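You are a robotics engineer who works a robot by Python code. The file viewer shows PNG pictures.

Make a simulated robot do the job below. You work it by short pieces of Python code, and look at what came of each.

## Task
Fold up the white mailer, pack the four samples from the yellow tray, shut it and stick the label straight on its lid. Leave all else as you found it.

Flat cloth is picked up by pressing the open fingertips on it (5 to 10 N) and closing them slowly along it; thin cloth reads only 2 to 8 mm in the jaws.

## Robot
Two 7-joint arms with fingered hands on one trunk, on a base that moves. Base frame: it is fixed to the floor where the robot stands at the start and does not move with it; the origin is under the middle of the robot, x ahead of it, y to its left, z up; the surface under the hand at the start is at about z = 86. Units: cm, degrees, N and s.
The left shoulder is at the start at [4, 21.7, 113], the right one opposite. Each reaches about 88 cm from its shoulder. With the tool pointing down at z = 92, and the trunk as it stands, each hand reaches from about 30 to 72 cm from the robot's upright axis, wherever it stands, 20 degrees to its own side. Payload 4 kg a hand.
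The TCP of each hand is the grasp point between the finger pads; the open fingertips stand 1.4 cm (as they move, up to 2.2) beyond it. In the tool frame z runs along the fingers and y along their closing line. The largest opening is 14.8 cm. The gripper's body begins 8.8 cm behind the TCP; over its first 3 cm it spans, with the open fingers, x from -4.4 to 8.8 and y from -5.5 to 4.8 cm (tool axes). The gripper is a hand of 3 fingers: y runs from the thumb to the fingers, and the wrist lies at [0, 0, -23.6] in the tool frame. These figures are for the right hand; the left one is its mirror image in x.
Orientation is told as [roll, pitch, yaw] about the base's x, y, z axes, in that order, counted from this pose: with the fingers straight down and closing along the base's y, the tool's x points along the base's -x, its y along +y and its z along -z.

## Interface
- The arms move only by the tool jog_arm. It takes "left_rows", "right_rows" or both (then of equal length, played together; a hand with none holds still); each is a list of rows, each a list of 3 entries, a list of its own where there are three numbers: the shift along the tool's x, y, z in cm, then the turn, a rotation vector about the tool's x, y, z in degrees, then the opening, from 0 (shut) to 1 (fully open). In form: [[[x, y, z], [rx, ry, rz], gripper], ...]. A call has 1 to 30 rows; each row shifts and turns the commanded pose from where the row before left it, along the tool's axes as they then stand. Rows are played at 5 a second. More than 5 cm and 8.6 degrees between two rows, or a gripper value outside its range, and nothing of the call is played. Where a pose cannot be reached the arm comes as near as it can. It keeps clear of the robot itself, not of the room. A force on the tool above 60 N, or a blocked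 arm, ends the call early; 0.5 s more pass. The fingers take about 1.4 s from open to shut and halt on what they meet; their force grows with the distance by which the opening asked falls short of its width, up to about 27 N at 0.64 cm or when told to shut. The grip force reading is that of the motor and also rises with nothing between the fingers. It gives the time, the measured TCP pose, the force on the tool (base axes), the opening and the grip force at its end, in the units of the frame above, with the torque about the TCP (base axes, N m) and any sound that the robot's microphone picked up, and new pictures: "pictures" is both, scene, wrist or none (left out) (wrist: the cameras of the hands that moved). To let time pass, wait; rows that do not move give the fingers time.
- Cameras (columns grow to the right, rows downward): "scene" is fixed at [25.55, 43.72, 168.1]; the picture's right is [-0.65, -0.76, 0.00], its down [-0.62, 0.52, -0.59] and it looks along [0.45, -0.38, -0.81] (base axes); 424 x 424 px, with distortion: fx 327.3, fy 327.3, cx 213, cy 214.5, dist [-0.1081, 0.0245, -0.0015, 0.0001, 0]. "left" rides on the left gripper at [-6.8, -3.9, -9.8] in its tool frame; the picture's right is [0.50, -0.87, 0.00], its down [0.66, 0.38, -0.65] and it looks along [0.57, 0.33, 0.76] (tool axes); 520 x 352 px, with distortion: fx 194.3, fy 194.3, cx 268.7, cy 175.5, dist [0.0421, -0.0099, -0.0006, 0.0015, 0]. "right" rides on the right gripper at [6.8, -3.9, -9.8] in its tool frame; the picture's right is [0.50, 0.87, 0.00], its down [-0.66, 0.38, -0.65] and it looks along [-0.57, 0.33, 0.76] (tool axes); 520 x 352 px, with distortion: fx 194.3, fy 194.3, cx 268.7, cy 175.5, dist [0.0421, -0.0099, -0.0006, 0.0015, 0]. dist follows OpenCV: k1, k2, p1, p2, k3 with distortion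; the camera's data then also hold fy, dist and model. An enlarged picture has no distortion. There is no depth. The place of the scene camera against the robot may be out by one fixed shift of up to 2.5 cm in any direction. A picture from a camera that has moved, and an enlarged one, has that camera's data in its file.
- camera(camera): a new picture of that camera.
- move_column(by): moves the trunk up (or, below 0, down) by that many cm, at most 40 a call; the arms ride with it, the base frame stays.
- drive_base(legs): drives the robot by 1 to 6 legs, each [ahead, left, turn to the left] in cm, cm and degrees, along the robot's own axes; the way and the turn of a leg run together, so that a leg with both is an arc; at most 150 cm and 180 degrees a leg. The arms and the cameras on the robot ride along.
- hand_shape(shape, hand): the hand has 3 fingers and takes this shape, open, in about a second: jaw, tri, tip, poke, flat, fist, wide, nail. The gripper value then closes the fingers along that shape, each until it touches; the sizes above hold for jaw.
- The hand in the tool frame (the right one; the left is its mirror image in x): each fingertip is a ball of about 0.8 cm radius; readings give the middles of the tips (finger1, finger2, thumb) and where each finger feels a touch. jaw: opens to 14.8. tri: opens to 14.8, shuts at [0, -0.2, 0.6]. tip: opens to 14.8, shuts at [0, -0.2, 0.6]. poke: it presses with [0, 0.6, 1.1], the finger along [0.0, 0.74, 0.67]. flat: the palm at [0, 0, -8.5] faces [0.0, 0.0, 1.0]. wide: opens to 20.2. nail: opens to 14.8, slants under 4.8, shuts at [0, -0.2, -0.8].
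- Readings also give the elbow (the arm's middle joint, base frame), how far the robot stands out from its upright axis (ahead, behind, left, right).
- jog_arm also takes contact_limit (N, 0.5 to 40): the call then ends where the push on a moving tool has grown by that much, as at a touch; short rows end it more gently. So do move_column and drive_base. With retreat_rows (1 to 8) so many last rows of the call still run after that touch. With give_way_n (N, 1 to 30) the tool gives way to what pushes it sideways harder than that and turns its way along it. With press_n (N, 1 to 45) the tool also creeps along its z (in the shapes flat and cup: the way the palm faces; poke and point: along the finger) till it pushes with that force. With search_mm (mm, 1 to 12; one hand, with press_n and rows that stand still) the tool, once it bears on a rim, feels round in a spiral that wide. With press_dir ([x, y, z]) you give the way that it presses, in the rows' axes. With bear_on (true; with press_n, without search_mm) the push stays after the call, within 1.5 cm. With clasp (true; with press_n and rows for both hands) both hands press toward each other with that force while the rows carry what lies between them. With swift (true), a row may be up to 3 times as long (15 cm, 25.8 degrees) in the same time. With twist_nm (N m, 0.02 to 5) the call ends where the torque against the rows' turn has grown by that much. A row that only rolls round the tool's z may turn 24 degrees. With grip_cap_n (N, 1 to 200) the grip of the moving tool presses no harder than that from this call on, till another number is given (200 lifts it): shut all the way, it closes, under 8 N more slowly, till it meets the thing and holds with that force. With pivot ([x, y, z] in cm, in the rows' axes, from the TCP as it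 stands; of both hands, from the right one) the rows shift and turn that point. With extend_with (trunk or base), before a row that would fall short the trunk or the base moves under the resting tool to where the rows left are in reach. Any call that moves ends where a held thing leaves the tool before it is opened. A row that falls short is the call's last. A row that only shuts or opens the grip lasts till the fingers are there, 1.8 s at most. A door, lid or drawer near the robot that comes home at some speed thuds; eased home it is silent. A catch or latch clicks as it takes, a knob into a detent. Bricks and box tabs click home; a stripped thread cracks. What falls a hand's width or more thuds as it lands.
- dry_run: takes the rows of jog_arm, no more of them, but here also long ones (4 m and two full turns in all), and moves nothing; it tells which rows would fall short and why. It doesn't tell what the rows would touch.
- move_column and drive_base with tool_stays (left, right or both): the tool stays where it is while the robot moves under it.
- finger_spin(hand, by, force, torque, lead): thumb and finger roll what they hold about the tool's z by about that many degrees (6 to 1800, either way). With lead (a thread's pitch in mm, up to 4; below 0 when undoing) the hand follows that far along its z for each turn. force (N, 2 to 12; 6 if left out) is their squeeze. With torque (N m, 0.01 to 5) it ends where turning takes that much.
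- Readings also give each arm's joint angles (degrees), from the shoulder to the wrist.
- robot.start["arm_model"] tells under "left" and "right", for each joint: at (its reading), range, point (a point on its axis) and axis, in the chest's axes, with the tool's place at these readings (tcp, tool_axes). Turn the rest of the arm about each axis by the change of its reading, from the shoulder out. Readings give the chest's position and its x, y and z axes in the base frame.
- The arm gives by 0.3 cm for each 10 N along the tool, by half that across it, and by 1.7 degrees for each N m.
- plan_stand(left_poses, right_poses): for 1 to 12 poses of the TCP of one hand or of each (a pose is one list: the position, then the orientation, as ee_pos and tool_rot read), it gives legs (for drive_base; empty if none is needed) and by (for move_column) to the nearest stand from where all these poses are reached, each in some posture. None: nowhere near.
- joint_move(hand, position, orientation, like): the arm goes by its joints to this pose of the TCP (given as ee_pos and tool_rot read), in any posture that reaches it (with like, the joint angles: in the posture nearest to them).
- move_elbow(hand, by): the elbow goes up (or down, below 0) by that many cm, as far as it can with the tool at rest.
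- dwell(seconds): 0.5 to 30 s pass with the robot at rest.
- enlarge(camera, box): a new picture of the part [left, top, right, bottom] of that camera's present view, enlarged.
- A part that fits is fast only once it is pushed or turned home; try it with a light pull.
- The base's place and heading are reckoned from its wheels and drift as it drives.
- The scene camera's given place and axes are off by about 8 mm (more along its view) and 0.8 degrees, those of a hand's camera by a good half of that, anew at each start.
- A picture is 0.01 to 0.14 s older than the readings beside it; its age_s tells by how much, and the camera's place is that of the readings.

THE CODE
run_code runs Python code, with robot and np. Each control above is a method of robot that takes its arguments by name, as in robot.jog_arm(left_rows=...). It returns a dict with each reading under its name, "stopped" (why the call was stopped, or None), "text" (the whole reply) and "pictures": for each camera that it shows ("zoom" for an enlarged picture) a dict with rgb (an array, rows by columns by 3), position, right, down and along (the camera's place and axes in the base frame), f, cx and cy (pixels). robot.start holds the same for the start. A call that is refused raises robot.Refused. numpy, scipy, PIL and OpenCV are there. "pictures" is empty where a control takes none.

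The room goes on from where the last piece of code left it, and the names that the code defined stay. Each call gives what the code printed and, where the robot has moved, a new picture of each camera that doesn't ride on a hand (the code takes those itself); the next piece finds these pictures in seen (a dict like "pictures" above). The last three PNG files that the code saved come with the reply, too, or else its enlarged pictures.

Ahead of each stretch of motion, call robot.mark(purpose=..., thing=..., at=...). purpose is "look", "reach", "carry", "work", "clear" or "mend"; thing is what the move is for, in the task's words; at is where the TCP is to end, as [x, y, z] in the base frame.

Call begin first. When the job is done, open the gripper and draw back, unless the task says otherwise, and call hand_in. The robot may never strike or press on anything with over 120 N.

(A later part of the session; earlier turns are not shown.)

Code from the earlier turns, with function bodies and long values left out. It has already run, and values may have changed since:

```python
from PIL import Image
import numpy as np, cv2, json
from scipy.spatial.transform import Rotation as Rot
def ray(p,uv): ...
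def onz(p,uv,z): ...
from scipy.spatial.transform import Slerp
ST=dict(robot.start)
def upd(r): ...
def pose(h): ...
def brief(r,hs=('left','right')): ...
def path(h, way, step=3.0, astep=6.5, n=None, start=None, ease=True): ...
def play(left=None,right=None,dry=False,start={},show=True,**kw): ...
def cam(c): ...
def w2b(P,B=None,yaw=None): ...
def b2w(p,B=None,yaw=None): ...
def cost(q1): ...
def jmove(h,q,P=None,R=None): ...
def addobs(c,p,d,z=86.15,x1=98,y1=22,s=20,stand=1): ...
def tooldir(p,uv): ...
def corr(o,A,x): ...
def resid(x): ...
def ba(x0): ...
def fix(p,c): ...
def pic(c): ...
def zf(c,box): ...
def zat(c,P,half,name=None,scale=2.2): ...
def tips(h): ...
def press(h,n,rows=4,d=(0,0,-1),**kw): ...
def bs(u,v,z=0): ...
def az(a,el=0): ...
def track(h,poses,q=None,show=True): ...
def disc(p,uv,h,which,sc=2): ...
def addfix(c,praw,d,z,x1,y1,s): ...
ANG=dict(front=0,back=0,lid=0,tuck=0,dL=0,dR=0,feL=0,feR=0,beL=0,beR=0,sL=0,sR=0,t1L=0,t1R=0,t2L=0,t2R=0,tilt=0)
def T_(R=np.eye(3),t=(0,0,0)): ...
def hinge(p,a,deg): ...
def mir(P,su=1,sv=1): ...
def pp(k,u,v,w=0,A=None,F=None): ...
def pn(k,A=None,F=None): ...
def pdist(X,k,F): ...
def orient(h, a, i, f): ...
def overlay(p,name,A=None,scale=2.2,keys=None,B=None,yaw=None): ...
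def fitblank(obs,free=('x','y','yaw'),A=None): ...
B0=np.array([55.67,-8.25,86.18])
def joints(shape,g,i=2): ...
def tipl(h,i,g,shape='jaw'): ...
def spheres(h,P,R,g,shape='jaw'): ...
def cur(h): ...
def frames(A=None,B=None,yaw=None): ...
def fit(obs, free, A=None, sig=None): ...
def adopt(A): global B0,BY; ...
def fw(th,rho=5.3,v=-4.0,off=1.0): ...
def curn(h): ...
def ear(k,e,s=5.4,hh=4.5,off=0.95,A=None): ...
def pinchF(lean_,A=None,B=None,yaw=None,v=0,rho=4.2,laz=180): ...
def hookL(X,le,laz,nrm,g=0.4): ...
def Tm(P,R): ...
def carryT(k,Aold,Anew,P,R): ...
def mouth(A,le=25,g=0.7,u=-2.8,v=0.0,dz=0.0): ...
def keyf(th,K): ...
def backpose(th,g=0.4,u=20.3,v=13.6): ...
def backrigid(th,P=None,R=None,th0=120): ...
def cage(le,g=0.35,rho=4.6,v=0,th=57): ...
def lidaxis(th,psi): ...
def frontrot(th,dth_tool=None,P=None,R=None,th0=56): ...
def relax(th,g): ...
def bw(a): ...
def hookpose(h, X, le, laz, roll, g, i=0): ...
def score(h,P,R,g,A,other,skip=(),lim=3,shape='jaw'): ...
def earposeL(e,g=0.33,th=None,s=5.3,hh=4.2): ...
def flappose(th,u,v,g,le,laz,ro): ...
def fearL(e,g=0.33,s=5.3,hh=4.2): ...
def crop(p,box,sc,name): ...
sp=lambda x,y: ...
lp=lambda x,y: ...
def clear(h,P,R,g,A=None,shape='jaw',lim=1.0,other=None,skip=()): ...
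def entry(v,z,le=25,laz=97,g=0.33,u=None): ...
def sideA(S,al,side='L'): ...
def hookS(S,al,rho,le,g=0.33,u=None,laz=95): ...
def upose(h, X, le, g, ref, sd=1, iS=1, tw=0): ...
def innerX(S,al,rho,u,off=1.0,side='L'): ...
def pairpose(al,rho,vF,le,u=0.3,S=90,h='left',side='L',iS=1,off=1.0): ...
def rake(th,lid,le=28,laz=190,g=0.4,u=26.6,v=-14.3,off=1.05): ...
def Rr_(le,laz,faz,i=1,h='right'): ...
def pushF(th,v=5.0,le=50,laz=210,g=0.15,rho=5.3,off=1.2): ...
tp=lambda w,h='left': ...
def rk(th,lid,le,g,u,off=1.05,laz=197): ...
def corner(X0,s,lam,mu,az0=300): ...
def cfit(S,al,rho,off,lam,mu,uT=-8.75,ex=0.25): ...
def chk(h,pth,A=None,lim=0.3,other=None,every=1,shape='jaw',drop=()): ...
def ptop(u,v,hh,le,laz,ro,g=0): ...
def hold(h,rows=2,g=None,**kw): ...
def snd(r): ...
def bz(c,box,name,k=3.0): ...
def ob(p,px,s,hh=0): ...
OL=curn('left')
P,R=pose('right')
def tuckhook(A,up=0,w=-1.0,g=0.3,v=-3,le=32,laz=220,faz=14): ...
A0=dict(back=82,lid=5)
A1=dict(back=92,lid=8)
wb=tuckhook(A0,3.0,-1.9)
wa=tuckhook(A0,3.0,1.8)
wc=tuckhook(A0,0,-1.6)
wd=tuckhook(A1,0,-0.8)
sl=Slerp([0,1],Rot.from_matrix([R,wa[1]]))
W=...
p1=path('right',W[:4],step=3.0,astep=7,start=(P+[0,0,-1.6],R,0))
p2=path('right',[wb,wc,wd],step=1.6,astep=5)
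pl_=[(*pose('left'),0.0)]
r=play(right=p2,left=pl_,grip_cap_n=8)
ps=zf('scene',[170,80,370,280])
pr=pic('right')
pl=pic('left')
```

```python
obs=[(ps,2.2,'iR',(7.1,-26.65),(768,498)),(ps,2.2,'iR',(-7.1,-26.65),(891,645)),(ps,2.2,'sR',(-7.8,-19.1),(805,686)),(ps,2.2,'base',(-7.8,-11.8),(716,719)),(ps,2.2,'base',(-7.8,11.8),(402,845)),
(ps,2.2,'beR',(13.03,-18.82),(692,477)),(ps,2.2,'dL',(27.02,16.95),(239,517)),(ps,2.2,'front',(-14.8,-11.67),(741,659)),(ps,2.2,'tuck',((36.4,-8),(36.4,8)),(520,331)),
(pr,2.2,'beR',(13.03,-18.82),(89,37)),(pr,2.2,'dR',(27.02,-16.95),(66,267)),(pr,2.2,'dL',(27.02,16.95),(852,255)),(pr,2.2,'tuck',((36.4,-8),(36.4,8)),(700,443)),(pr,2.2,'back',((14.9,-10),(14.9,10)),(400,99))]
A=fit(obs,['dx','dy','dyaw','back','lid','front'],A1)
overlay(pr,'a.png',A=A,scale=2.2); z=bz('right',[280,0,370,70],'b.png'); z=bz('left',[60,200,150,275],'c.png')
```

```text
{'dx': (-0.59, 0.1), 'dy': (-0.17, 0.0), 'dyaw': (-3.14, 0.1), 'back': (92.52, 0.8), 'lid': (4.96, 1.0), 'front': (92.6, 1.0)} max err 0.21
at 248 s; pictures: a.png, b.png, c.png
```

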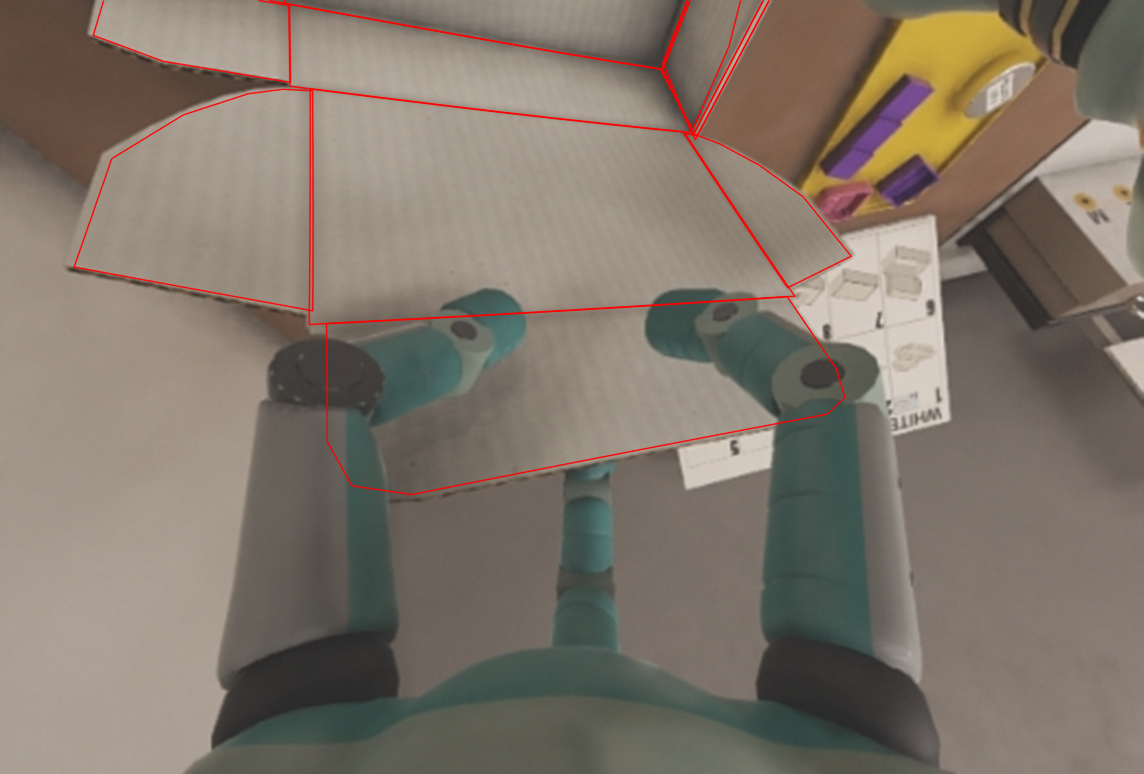

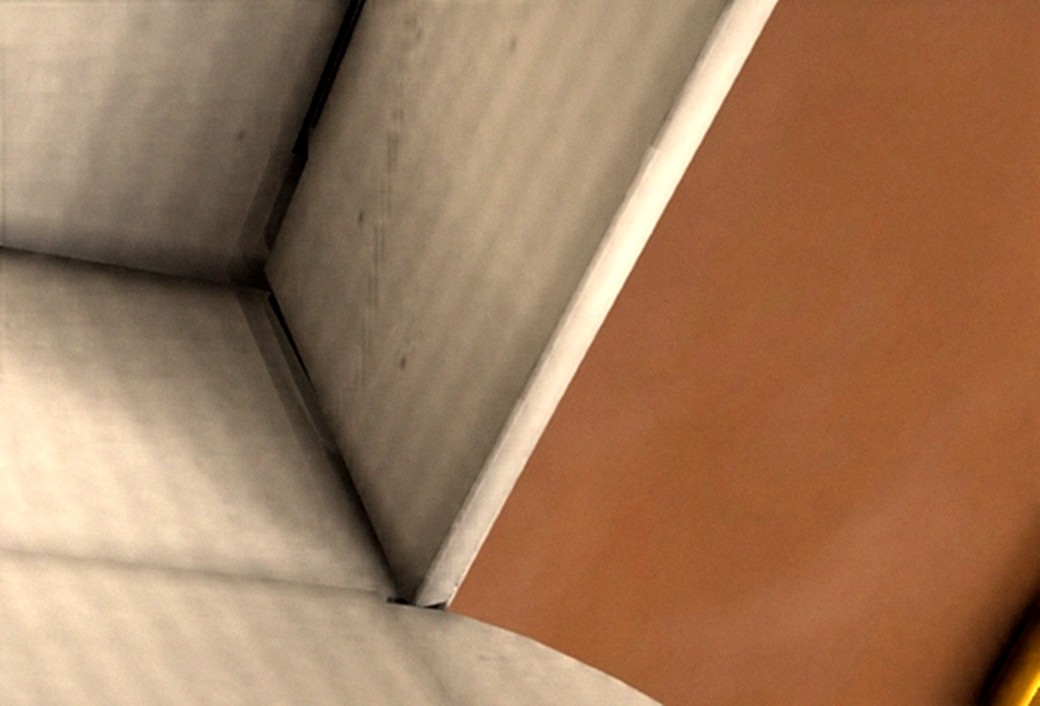

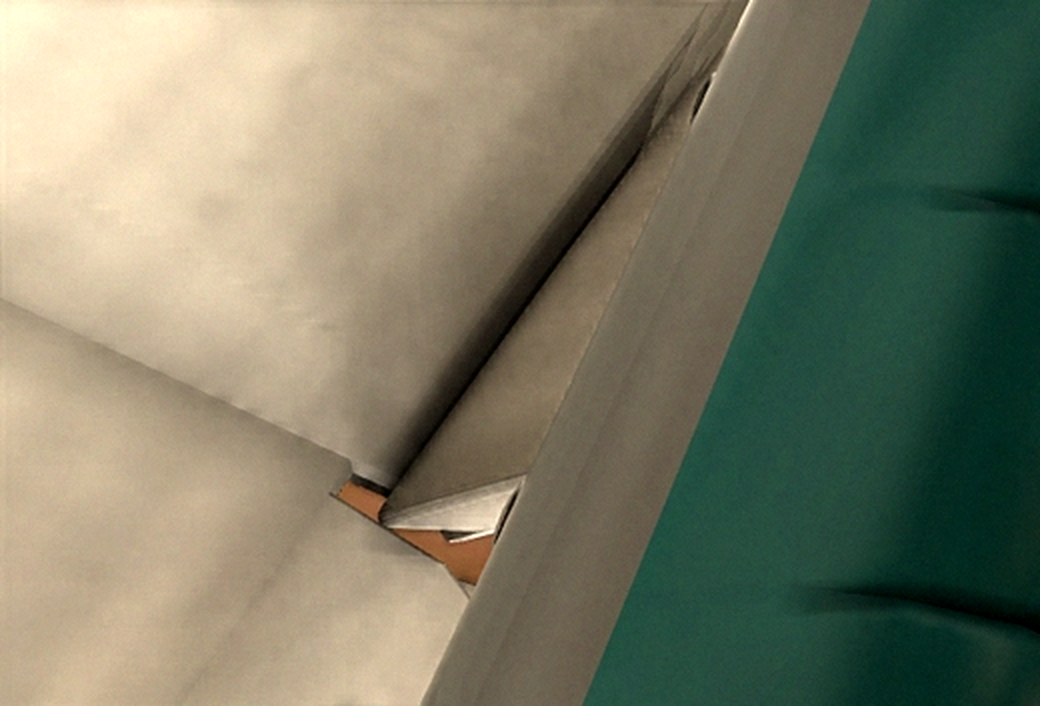

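```python
adopt(A); ANG.update(lid=3)
P,R=pose('right')
w=ptop(3.7,11.55,8.95,38,254,4); w1=ptop(3.3,9.5,11.0,38,252,6)
sl=Slerp([0,1],Rot.from_matrix([R,w[1]]))
W=[(P+bw([1.3,0,0.5]),R,0.3),(P+bw([1.5,0,3.0]),R,0.3),(P+bw([-2.3,0.5,2.8]),R,0.28),(b2w([0.6,-0.5,24.0]),sl(0.25).as_matrix(),0.15),(b2w([1.6,4.5,16.5]),sl(0.7).as_matrix(),0.05),w1,w]
pth=path('right',W,step=2.8,astep=7); OL=curn('left'); print(len(pth)); chk('right',pth,other=OL,lim=0.4)
rr=play(right=pth+[ptop(3.7,11.55,7.0,38,254,4)],dry=True)
```

```text
B0 [53.31 -7.05 86.18] yaw -17.2
16
0 {'tip1-tuck': 0.4}
13 {'palm-lid': 0.0, 'palm-tuck': 0.3, 'wrist-tuck': 0.1}
14 {'f2-lid': 0.2, 'palm-lid': -0.2, 'palm-tuck': 0.3, 'wrist-tuck': -0.6}
15 {'f2-lid': -0.1, 'palm-lid': -0.3, 'wrist-tuck': -1.0, 'f0-tL': 0.4, 'tip0-tL': 0.3, 'tip2-tL': 0.2, 'tip2-iL': 0.4}
every row is in reach
right fingertips at the last pose, as now bent (base frame): [[57.3, 3.4, 92.4], [61.6, 4.7, 95.0], [61.6, 0.4, 92.1]]
at 248 s; pictures: scene
```

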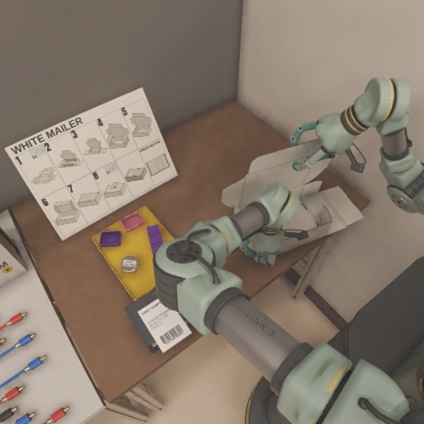

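```python
for u,le,laz,ro in((3.1,38,251,0),(3.0,40,252,-4),(3.3,38,249,0),(2.8,41,254,-5),(3.2,40,250,-5)):
    w=ptop(u,11.55,8.6,le,laz,ro); c=clear('right',*w,A=dict(lid=1.5),other=OL,lim=0.9); print((u,le,laz,ro),{k:v for k,v in c.items() if k[-2:] not in('sL','tL','iL','eL')})
    w1=ptop(u-0.4,9.5,11.0,le,laz,ro+2); sl=Slerp([0,1],Rot.from_matrix([R,w[1]]))
    W=[(P+bw([1.3,0,0.5]),R,0.3),(P+bw([1.5,0,3.0]),R,0.3),(P+bw([-2.3,0.5,2.8]),R,0.28),(b2w([0.6,-0.5,24.0]),sl(0.25).as_matrix(),0.15),(b2w([1.2,4.5,16.5]),sl(0.7).as_matrix(),0.05),w1,w]
    rr=play(right=path('right',W,step=2.8,astep=7)+[ptop(u,11.55,7.0,le,laz,ro)],dry=True)
```

```text
(3.1, 38, 251, 0) {'f2-lid': 0.7, 'wrist-tuck': 0.9, 'f0-hand': 0.2, 'palm-hand': 0.2, 'wrist-hand': 0.5}
every row is in reach
right fingertips at the last pose, as now bent (base frame): [[56.8, 3.6, 92.3], [61.0, 4.9, 95.0], [61.0, 0.6, 92.2]]
(3.0, 40, 252, -4) {'f2-lid': 0.5, 'f0-hand': 0.2, 'palm-hand': 0.4}
every row is in reach
right fingertips at the last pose, as now bent (base frame): [[56.7, 3.4, 92.1], [60.6, 5.0, 95.0], [61.1, 0.7, 92.3]]
(3.3, 38, 249, 0) {'f2-lid': 0.7, 'f0-hand': 0.1, 'palm-hand': 0.1, 'wrist-hand': 0.3}
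every row is in reach
right fingertips at the last pose, as now bent (base frame): [[57.0, 3.6, 92.3], [61.3, 4.8, 95.0], [61.1, 0.4, 92.2]]
(2.8, 41, 254, -5) {'f2-lid': 0.5, 'wrist-tuck': 0.8, 'f0-hand': 0.1, 'palm-hand': 0.5}
every row is in reach
right fingertips at the last pose, as now bent (base frame): [[56.5, 3.3, 92.0], [60.3, 5.1, 95.1], [61.1, 0.8, 92.3]]
(3.2, 40, 250, -5) {'f2-lid': 0.4, 'f0-hand': 0.3, 'palm-hand': 0.3, 'wrist-hand': 0.9}
every row is in reach
right fingertips at the last pose, as now bent (base frame): [[56.9, 3.4, 92.1], [60.9, 5.0, 95.0], [61.3, 0.6, 92.3]]
at 248 s; pictures: scene
```

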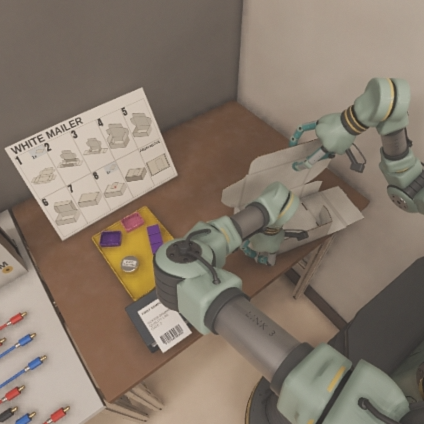

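```python
robot.mark(purpose='work',thing='white mailer: squeeze the left double wall',at=pose('left')[0].round(1).tolist())
r=press('left',14,rows=4,bear_on=True,grip_cap_n=200); print(snd(r))
u,le,laz,ro=2.9,38,251,0
w=ptop(u,11.45,9.3,le,laz,ro); w1=ptop(u-0.4,9.5,11.3,le,laz,ro+2); sl=Slerp([0,1],Rot.from_matrix([R,w[1]]))
W=[(P+bw([1.3,0,0.5]),R,0.3),(P+bw([1.5,0,3.0]),R,0.3),(P+bw([-2.3,0.5,2.8]),R,0.28),(b2w([0.6,-0.5,24.0]),sl(0.25).as_matrix(),0.15),(b2w([1.2,4.5,16.5]),sl(0.7).as_matrix(),0.05),w1,w]
robot.mark(purpose='reach',thing='white mailer: top of the left side wall',at=w[0].round(1).tolist())
r=play(right=path('right',W,step=2.6,astep=7),grip_cap_n=200); brief(r,['left'])
pr=pic('right'); overlay(pr,'a.png',scale=2.2)
z=bz('right',[220,30,300,84],'b.png')
```

```text
t 249.3 stopped: None
  left [49.96, 5.95, 89.87] [4.1, 0.6, -104.4] F [-2.5, 1.8, 13.5] gap 2.14 grip 26.5 q [76.4, 14.3, -102.8, 92.8, -134.8, 88.3, -131.5] elbow [43.77, 32.33, 121.67]
  > left_mean force: [-3.09, 1.24, 10.57]
  > left_still pressing with: 14
  > left_touch: [[-0.32, 0.44, 0.66], [0.54, 0.38, 0.19], [-0.04, -0.54, 0.16]]
  > right_mean force: [0.44, -0.2, -0.11]
  > right_touch: [-, [-1.94, 1.31, 0.4], -]
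  > left joints allow a turn about the tool's z of: [50.0, -320.0]
  > stops so far: 2
[]
t 253.9 stopped: None
  right [59.37, 2.6, 95.86] [21.2, -32.2, 17.9] F [-0.1, 0.4, 0.6] gap 0.0 grip 27.1 q [30.8, -12.6, -0.4, 92.8, 156.3, 124.6, 29.1] elbow [25.58, -7.46, 101.51]
  > left_still pressing with: 14
  > left_touch: [[-0.27, 0.62, 0.61], [0.69, 0.52, 0.32], [0.03, -0.62, 0.18]]
  > right joints allow a turn about the tool's z of: [0.0, -210.0]
  > stops so far: 2
t 253.9 stopped: None
  left [49.97, 5.95, 89.86] [4.1, 0.5, -104.4] F [-3.3, 1.3, 14.0] gap 2.14 grip 27.3 q [76.3, 14.2, -102.8, 92.6, -134.8, 88.1, -131.6] elbow [43.89, 32.75, 121.58]
  > left_still pressing with: 14
  > left_touch: [[-0.27, 0.62, 0.61], [0.69, 0.52, 0.32], [0.03, -0.62, 0.18]]
  > right joints allow a turn about the tool's z of: [0.0, -210.0]
  > stops so far: 2
at 254 s; pictures: scene, a.png, b.png
```

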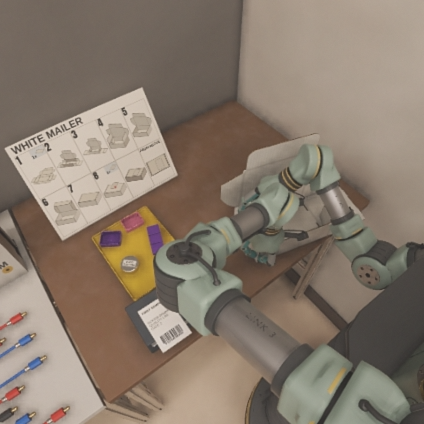

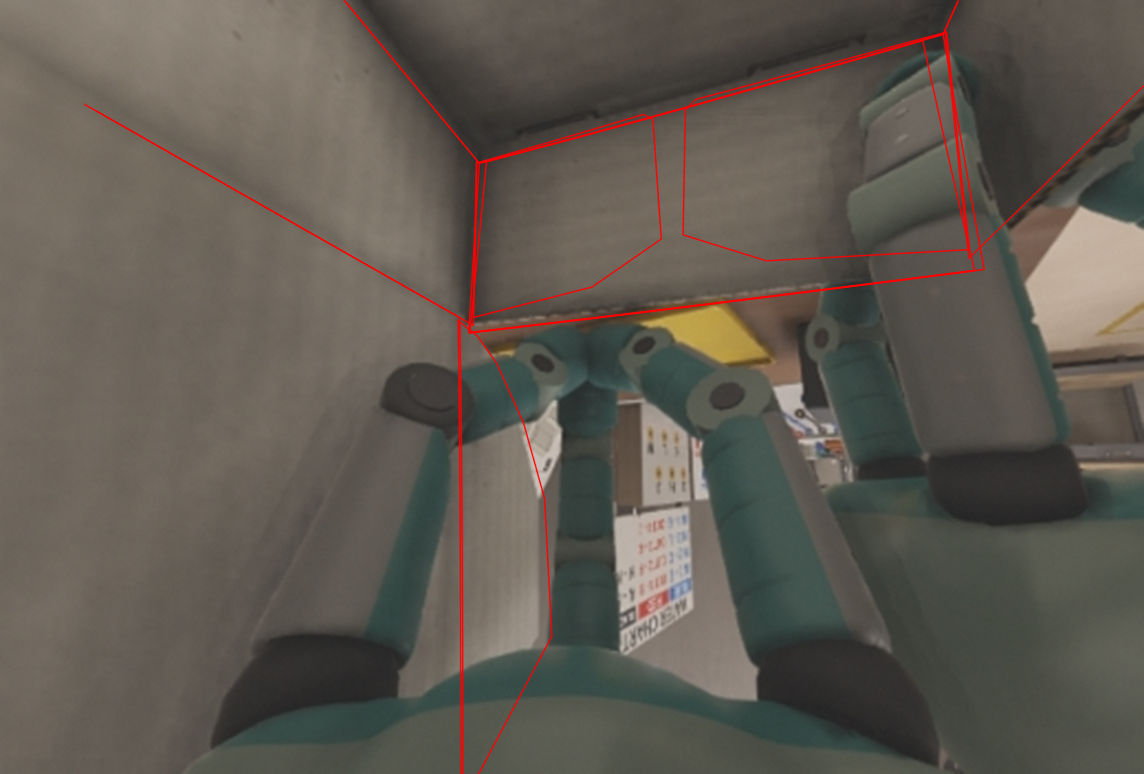

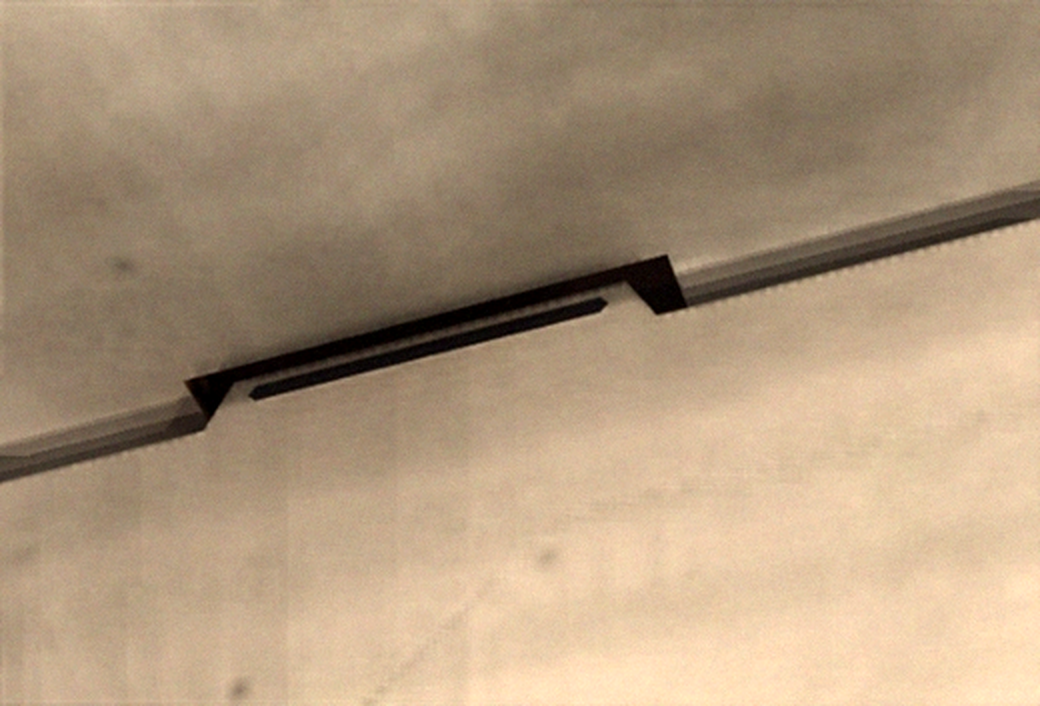

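```python
robot.mark(purpose='work',thing='white mailer: press the left inner wall down, tabs into slots',at=(pose('right')[0]-[0,0,1.2]).round(1).tolist())
r=press('right',40,rows=9); print(snd(r),w2b(pose('right')[0]),ST['right_fingertips'],ST['left_ft_force'])
z=bz('right',[220,35,300,89],'a.png'); z3=bz('left',[225,165,305,220],'c.png')
```

```text
t 255.3 stopped: stopped in row 5 (right hand): the arm was blocked (arm near the robot's body); the commanded pose is now the measured one
  right [59.43, 2.78, 95.01] [21.1, -33.1, 18.2] F [-1.4, 0.7, 2.1] gap 0.0 grip 27.3 q [30.1, -13.7, 1.1, 91.8, 156.8, 122.1, 28.0] elbow [25.26, -6.71, 101.33]
  > left_mean force: [-2.55, 0.0, 12.57]
  > left_still pressing with: 14
  > left_touch: [[-0.34, 0.56, 0.54], [0.65, 0.47, 0.31], [-0.01, -0.7, 0.3]]
  > right_mean force: [0.24, -0.27, 4.48]
  > right joints allow a turn about the tool's z of: [0.0, -200.0]
  > stops so far: 3
  > stopped in row 5 (right hand): the arm was blocked (arm near the robot's body); the commanded pose is now the measured one
[] [ 2.95 11.2   8.83] [[0.53, 0.35, 0.52], [-0.54, 0.41, 0.53], [-0.03, -0.5, 0.41]] [-4.4, -0.4, 15.5]
at 255 s; pictures: scene, a.png, c.png
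```

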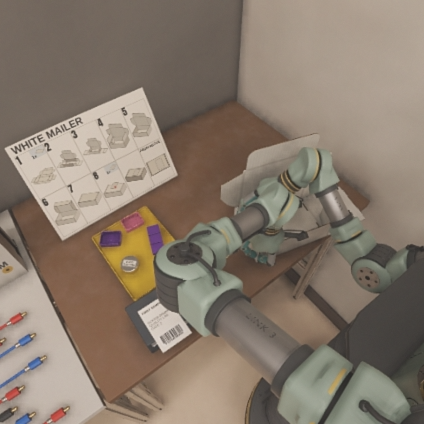

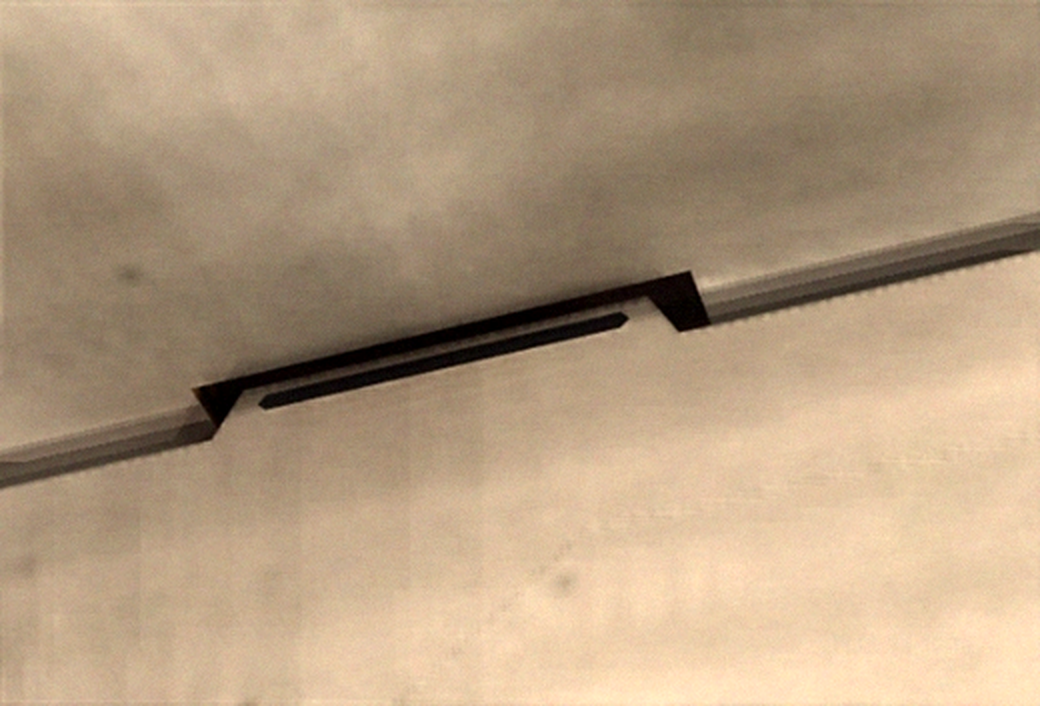

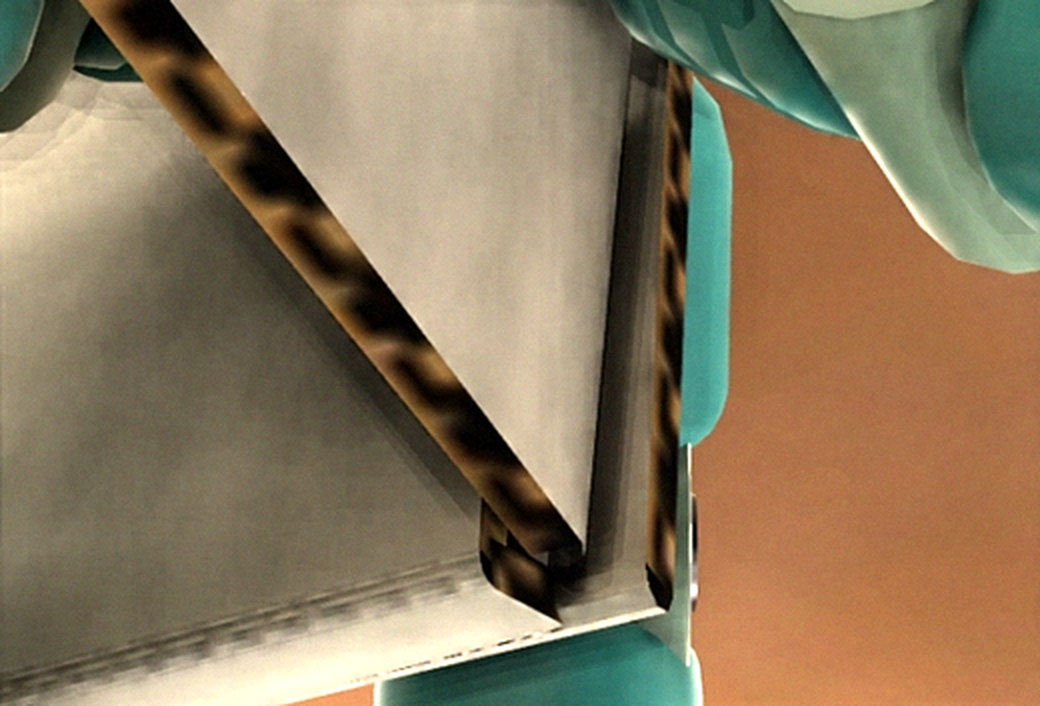

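```python
robot.mark(purpose='work',thing='white mailer: press the left inner wall down, tabs into slots',at=(pose('right')[0]-[0,0,0.4]).round(1).tolist())
PL,PR=pose('left')[0],pose('right')[0]
r=upd(robot.drive_base(legs=[[-1.5,4.5,0]],tool_stays='both')); brief(r); print(ST['robot x, y, heading'],(pose('left')[0]-PL).round(2),(pose('right')[0]-PR).round(2))
pr=pic('right'); overlay(pr,'a.png',scale=2.2)
```

```text
t 257.3 stopped: None
  left [49.92, 6.0, 89.85] [4.1, 0.6, -104.4] F [-1.2, 2.2, 13.8] gap 2.11 grip 26.9 q [76.2, 6.7, -102.5, 83.0, -132.4, 87.9, -133.8] elbow [42.69, 32.07, 121.6]
  right [59.32, 2.86, 95.04] [21.3, -33.0, 18.3] F [-1.1, 2.8, 2.8] gap 0.0 grip 27.4 q [32.3, -9.4, 4.6, 89.4, 159.7, 123.7, 24.2] elbow [25.2, -5.12, 101.97]
  > left_still pressing with: 14
  > left_touch: [[-0.31, 0.61, 0.63], [0.67, 0.5, 0.39], [-0.01, -0.58, 0.22]]
  > stops so far: 3
[1.36, 13.22, -5.4] [-0.06  0.05  0.  ] [-0.11  0.08  0.03]
at 257 s; pictures: scene, a.png
```

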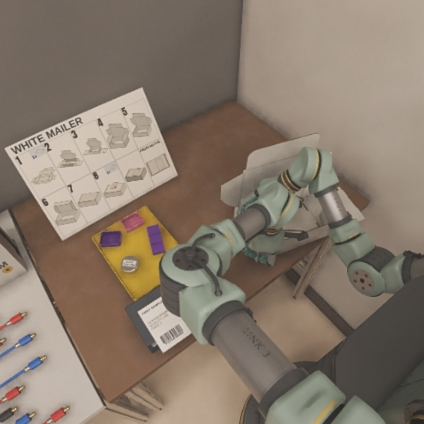

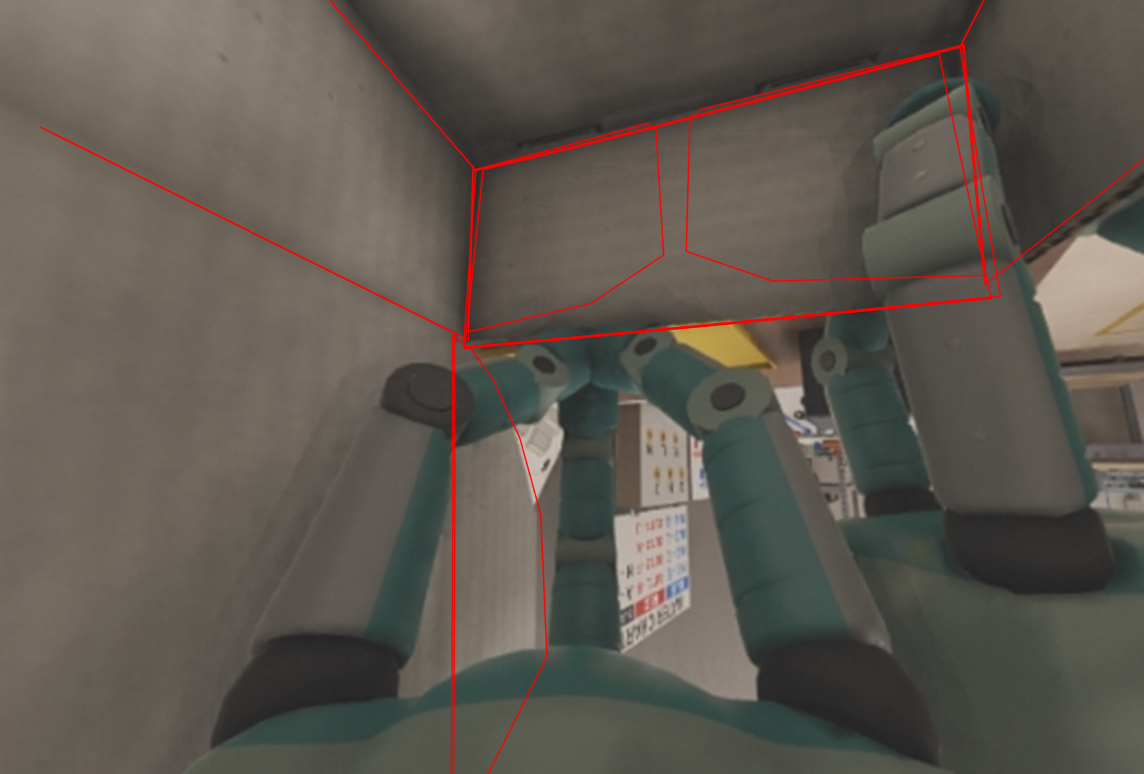

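```python
r=press('right',40,rows=8); print(snd(r),w2b(pose('right')[0]),ST['right_fingertips'],ST['left_ft_force'])
z=bz('right',[220,38,300,92],'a.png'); z3=bz('left',[225,165,305,220],'c.png')
```

```text
t 259.5 stopped: None
  right [59.61, 2.67, 94.77] [21.2, -34.5, 18.3] F [0.5, -1.7, 39.4] gap 0.07 grip 26.5 q [32.2, -10.2, 6.3, 88.1, 160.7, 121.0, 23.1] elbow [25.43, -4.76, 101.74]
  > left_mean force: [-0.61, 2.81, 13.27]
  > left_still pressing with: 14
  > left_touch: [[-0.28, 0.55, 0.61], [0.63, 0.6, 0.3], [-0.01, -0.58, 0.15]]
  > right_mean force: [1.17, -1.36, 29.71]
  > right_touch: [-, -, [0.21, -0.12, 0.59]]
  > right joints allow a turn about the tool's z of: [20.0, -200.0]
  > stops so far: 3
[] [ 3.15 11.15  8.59] [[0.38, 0.52, 0.45], [-0.6, 0.48, 0.65], [-0.06, -0.14, 0.21]] [-0.8, 2.9, 13.3]
at 259 s; pictures: scene, a.png, c.png
```

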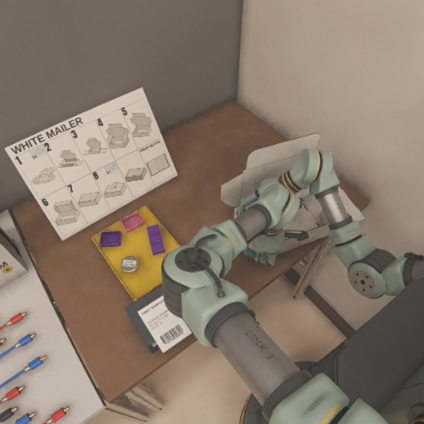

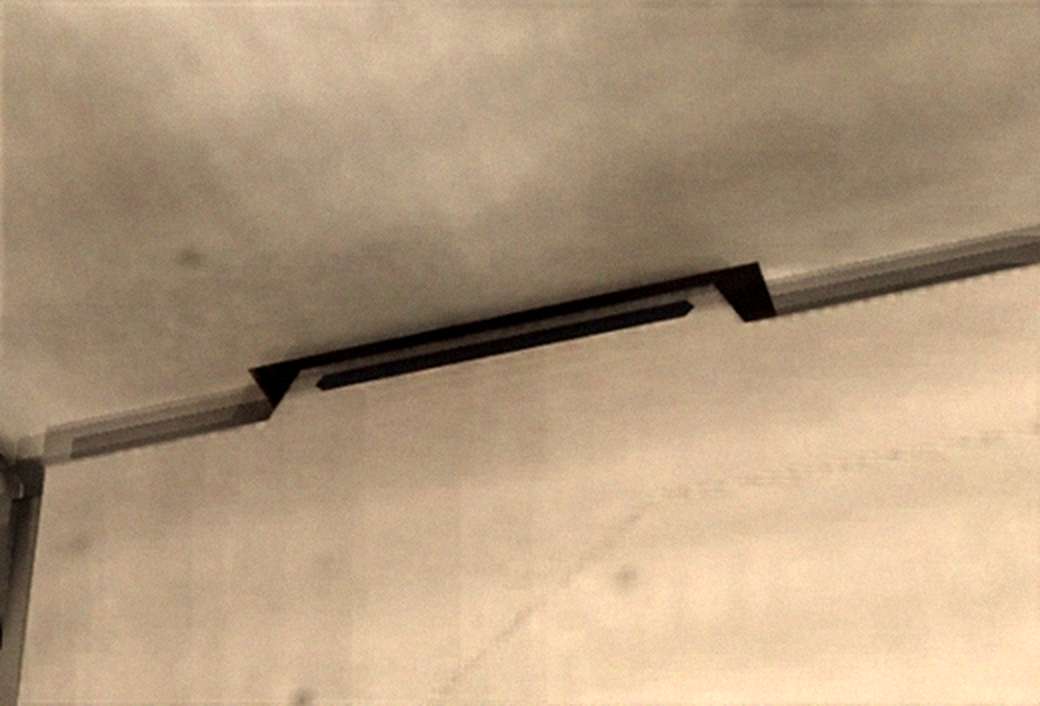

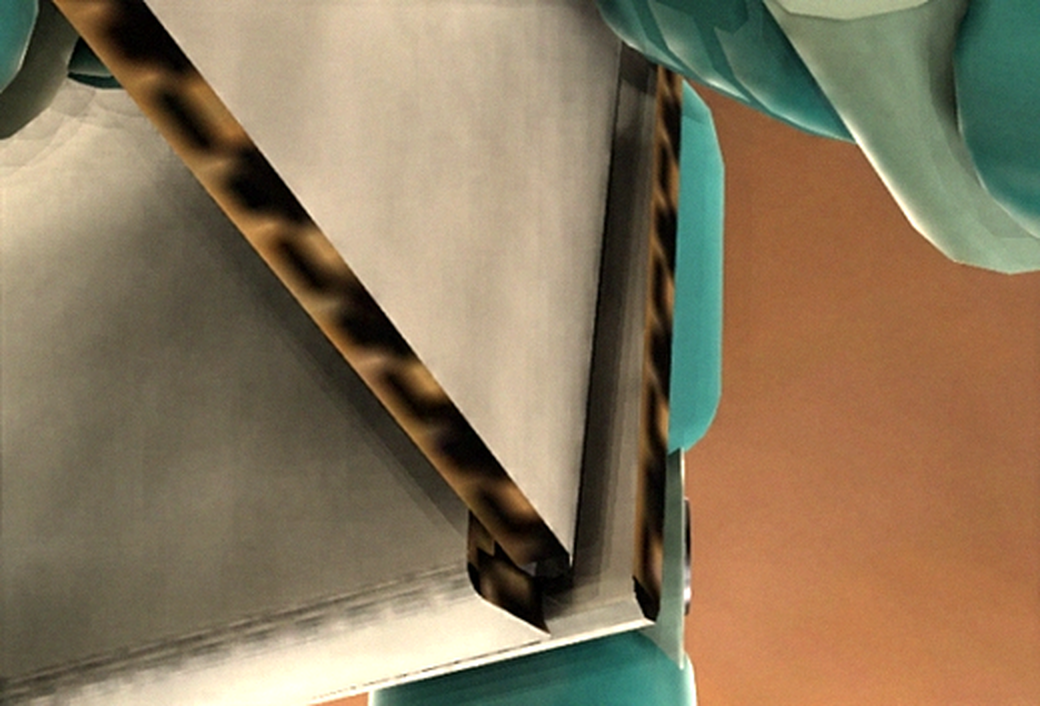

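```python
def tabm(z,s,nl,nr,tl,tr,rl,rr_):
    c=w2b(z['position']); f=lambda px:w2b(onz(z,((px[0]+.5)/s-.5,(px[1]+.5)/s-.5),B0[2]))
    N=(f(nl)+f(nr))/2;T=(f(tl)+f(tr))/2;Q=(f(rl)+f(rr_))/2
    print('slot',N.round(2),'tip-slot',(T-N).round(3),'root-slot',(Q-N).round(3),'cam',c.round(1))
tabm(z,2,(248,369),(758,262),(299,370),(715,283),(268,420),(746,321))
PL,RL=pose('left'); PR,RR=pose('right')
dl=RL.T@bw([0,0.55,0])/4; dr=RR.T@bw([0,0.3,0])/4
r=upd(robot.jog_arm(right_rows=[[dr.round(3).tolist(),[0,0,0],0]]*4+[[[0,0,0],[0,0,0],0]]*2,left_rows=[[dl.round(3).tolist(),[0,0,0],0]]*4+[[[0,0,0],[0,0,0],0]]*2)); brief(r); print(snd(r),ST['left_fingertips'],w2b(pose('right')[0]))
z=bz('right',[220,38,300,92],'a.png'); z3=bz('left',[225,165,305,220],'c.png')
```

```text
slot [ 3.94 11.02  0.  ] tip-slot [-0.01  0.09  0.  ] root-slot [0.14 0.43 0.  ] cam [-1.4 -1.2 11.1]
t 261.3 stopped: None
  left [49.73, 5.94, 89.95] [4.3, 0.2, -104.5] F [-1.4, -4.4, 9.6] gap 2.09 grip 27.0 q [76.0, 7.2, -102.4, 82.8, -132.0, 87.2, -134.5] elbow [42.38, 32.66, 121.41]
  right [59.69, 2.7, 94.76] [21.3, -34.5, 18.2] F [-0.3, -1.3, 37.4] gap 0.08 grip 26.9 q [32.5, -12.3, 8.7, 87.7, 157.5, 121.9, 20.4] elbow [25.25, -3.69, 102.42]
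  > left_mean force: [-1.82, -5.48, 10.51]
  > left_touch: [[-0.32, 0.65, 0.66], [0.61, 0.6, 0.18], [0.04, -0.51, 0.18]]
  > right_mean force: [-0.37, -1.71, 37.66]
  > right_touch: [-, -, [0.16, -0.15, 0.67]]
  > left joints allow a turn about the tool's z of: [50.0, -330.0]
  > right joints allow a turn about the tool's z of: [10.0, -200.0]
  > stops so far: 3
[] [[-0.94, 0.5, 0.29], [0.98, 0.55, 0.24], [-0.05, -1.1, 0.17]] [ 3.22 11.2   8.58]
at 261 s; pictures: scene, a.png, c.png
```

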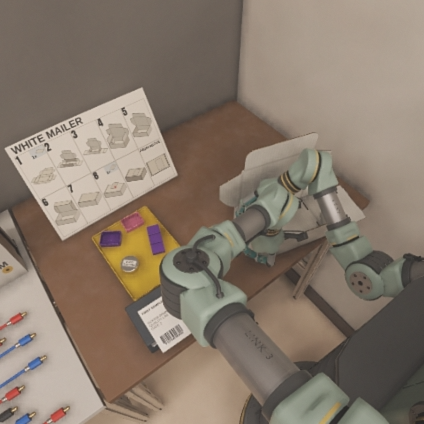

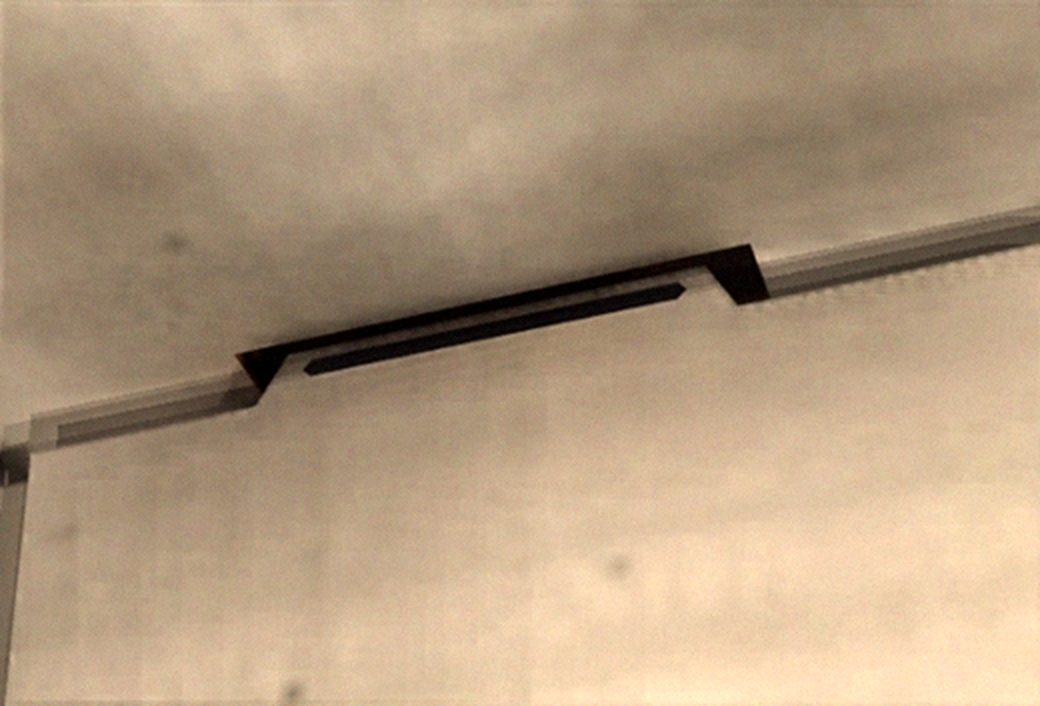

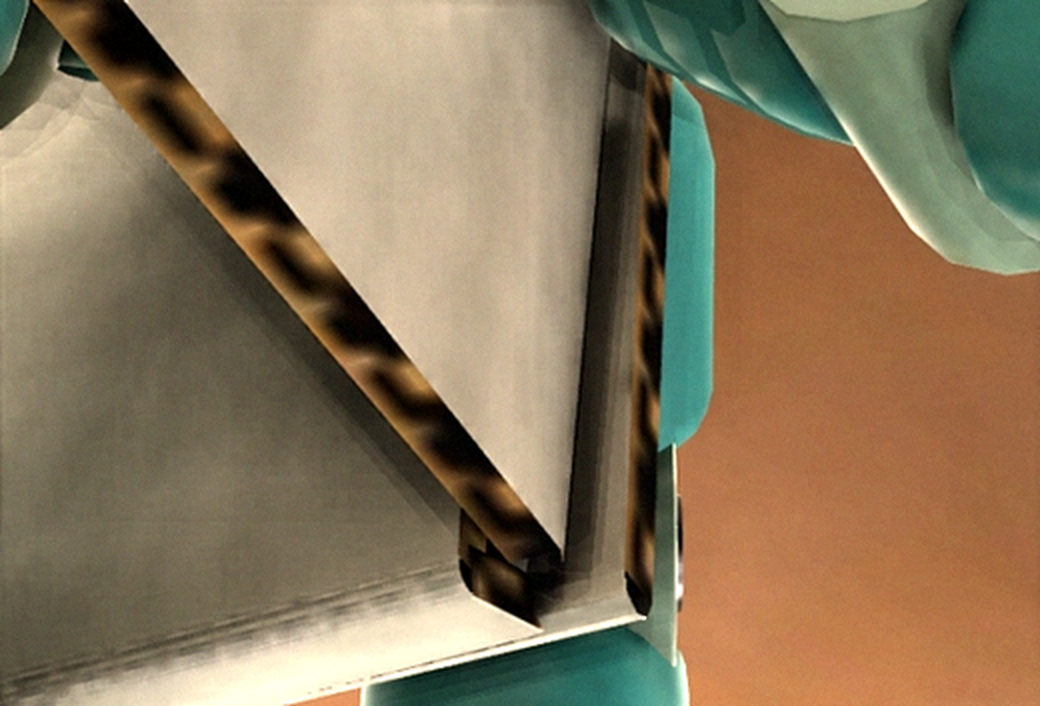

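```python
def onu(p,px,s,u):
    o,d=ray(p,((px[0]+.5)/s-.5,(px[1]+.5)/s-.5)); ob_=w2b(o); db=w2b(o+d)-ob_; return (ob_+db*(u-ob_[0])/db[0]).round(2)
def onv(p,px,s,v):
    o,d=ray(p,((px[0]+.5)/s-.5,(px[1]+.5)/s-.5)); ob_=w2b(o); db=w2b(o+d)-ob_; return (ob_+db*(v-ob_[1])/db[1]).round(2)
print('cam',w2b(z3['position']).round(2))
z4=zf('left',[255,198,285,219]); im=z4['rgb'].astype(float); im=(255*np.clip(im/np.percentile(im,99.5),0,1)**0.75).astype(np.uint8); Image.fromarray(im).resize((1300,int(1300*im.shape[0]/im.shape[1])),Image.BICUBIC).save('a.png')
for n,px in dict(outTop=(648,617),outIn=(626,572),stripOut=(543,630),stripIn=(473,597),innerFace=(460,570),innerFace2=(460,510),frontCorner=(565,558),frontIn=(525,568),outLow=(672,72),frontLow=(611,40)).items(): print(n,onv(z3,px,2,11.7),onv(z3,px,2,11.1))
ps=zf('scene',[225,215,300,275]); Image.fromarray(ps['rgb']).resize((1060,int(1060*ps['rgb'].shape[0]/ps['rgb'].shape[1])),Image.BICUBIC).save('b.png')
z5=bz('right',[330,0,420,61],'c.png')
```

```text
cam [-11.9    4.78  13.27]
outTop [-8.19 11.7   7.4 ] [-8.51 11.1   7.91]
outIn [-8.08 11.7   7.15] [-8.41 11.1   7.68]
stripOut [-7.72 11.7   7.33] [-8.09 11.1   7.84]
stripIn [-7.38 11.7   7.06] [-7.77 11.1   7.6 ]
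innerFace [-7.3 11.7  6.9] [-7.7  11.1   7.45]
innerFace2 [-7.27 11.7   6.57] [-7.67 11.1   7.15]
frontCorner [-7.8  11.7   6.99] [-8.15 11.1   7.54]
frontIn [-7.61 11.7   6.99] [-7.99 11.1   7.53]
outLow [-8.18 11.7   4.18] [-8.5  11.1   4.97]
frontLow [-7.82 11.7   3.76] [-8.18 11.1   4.59]
at 261 s; pictures: a.png, b.png, c.png
```

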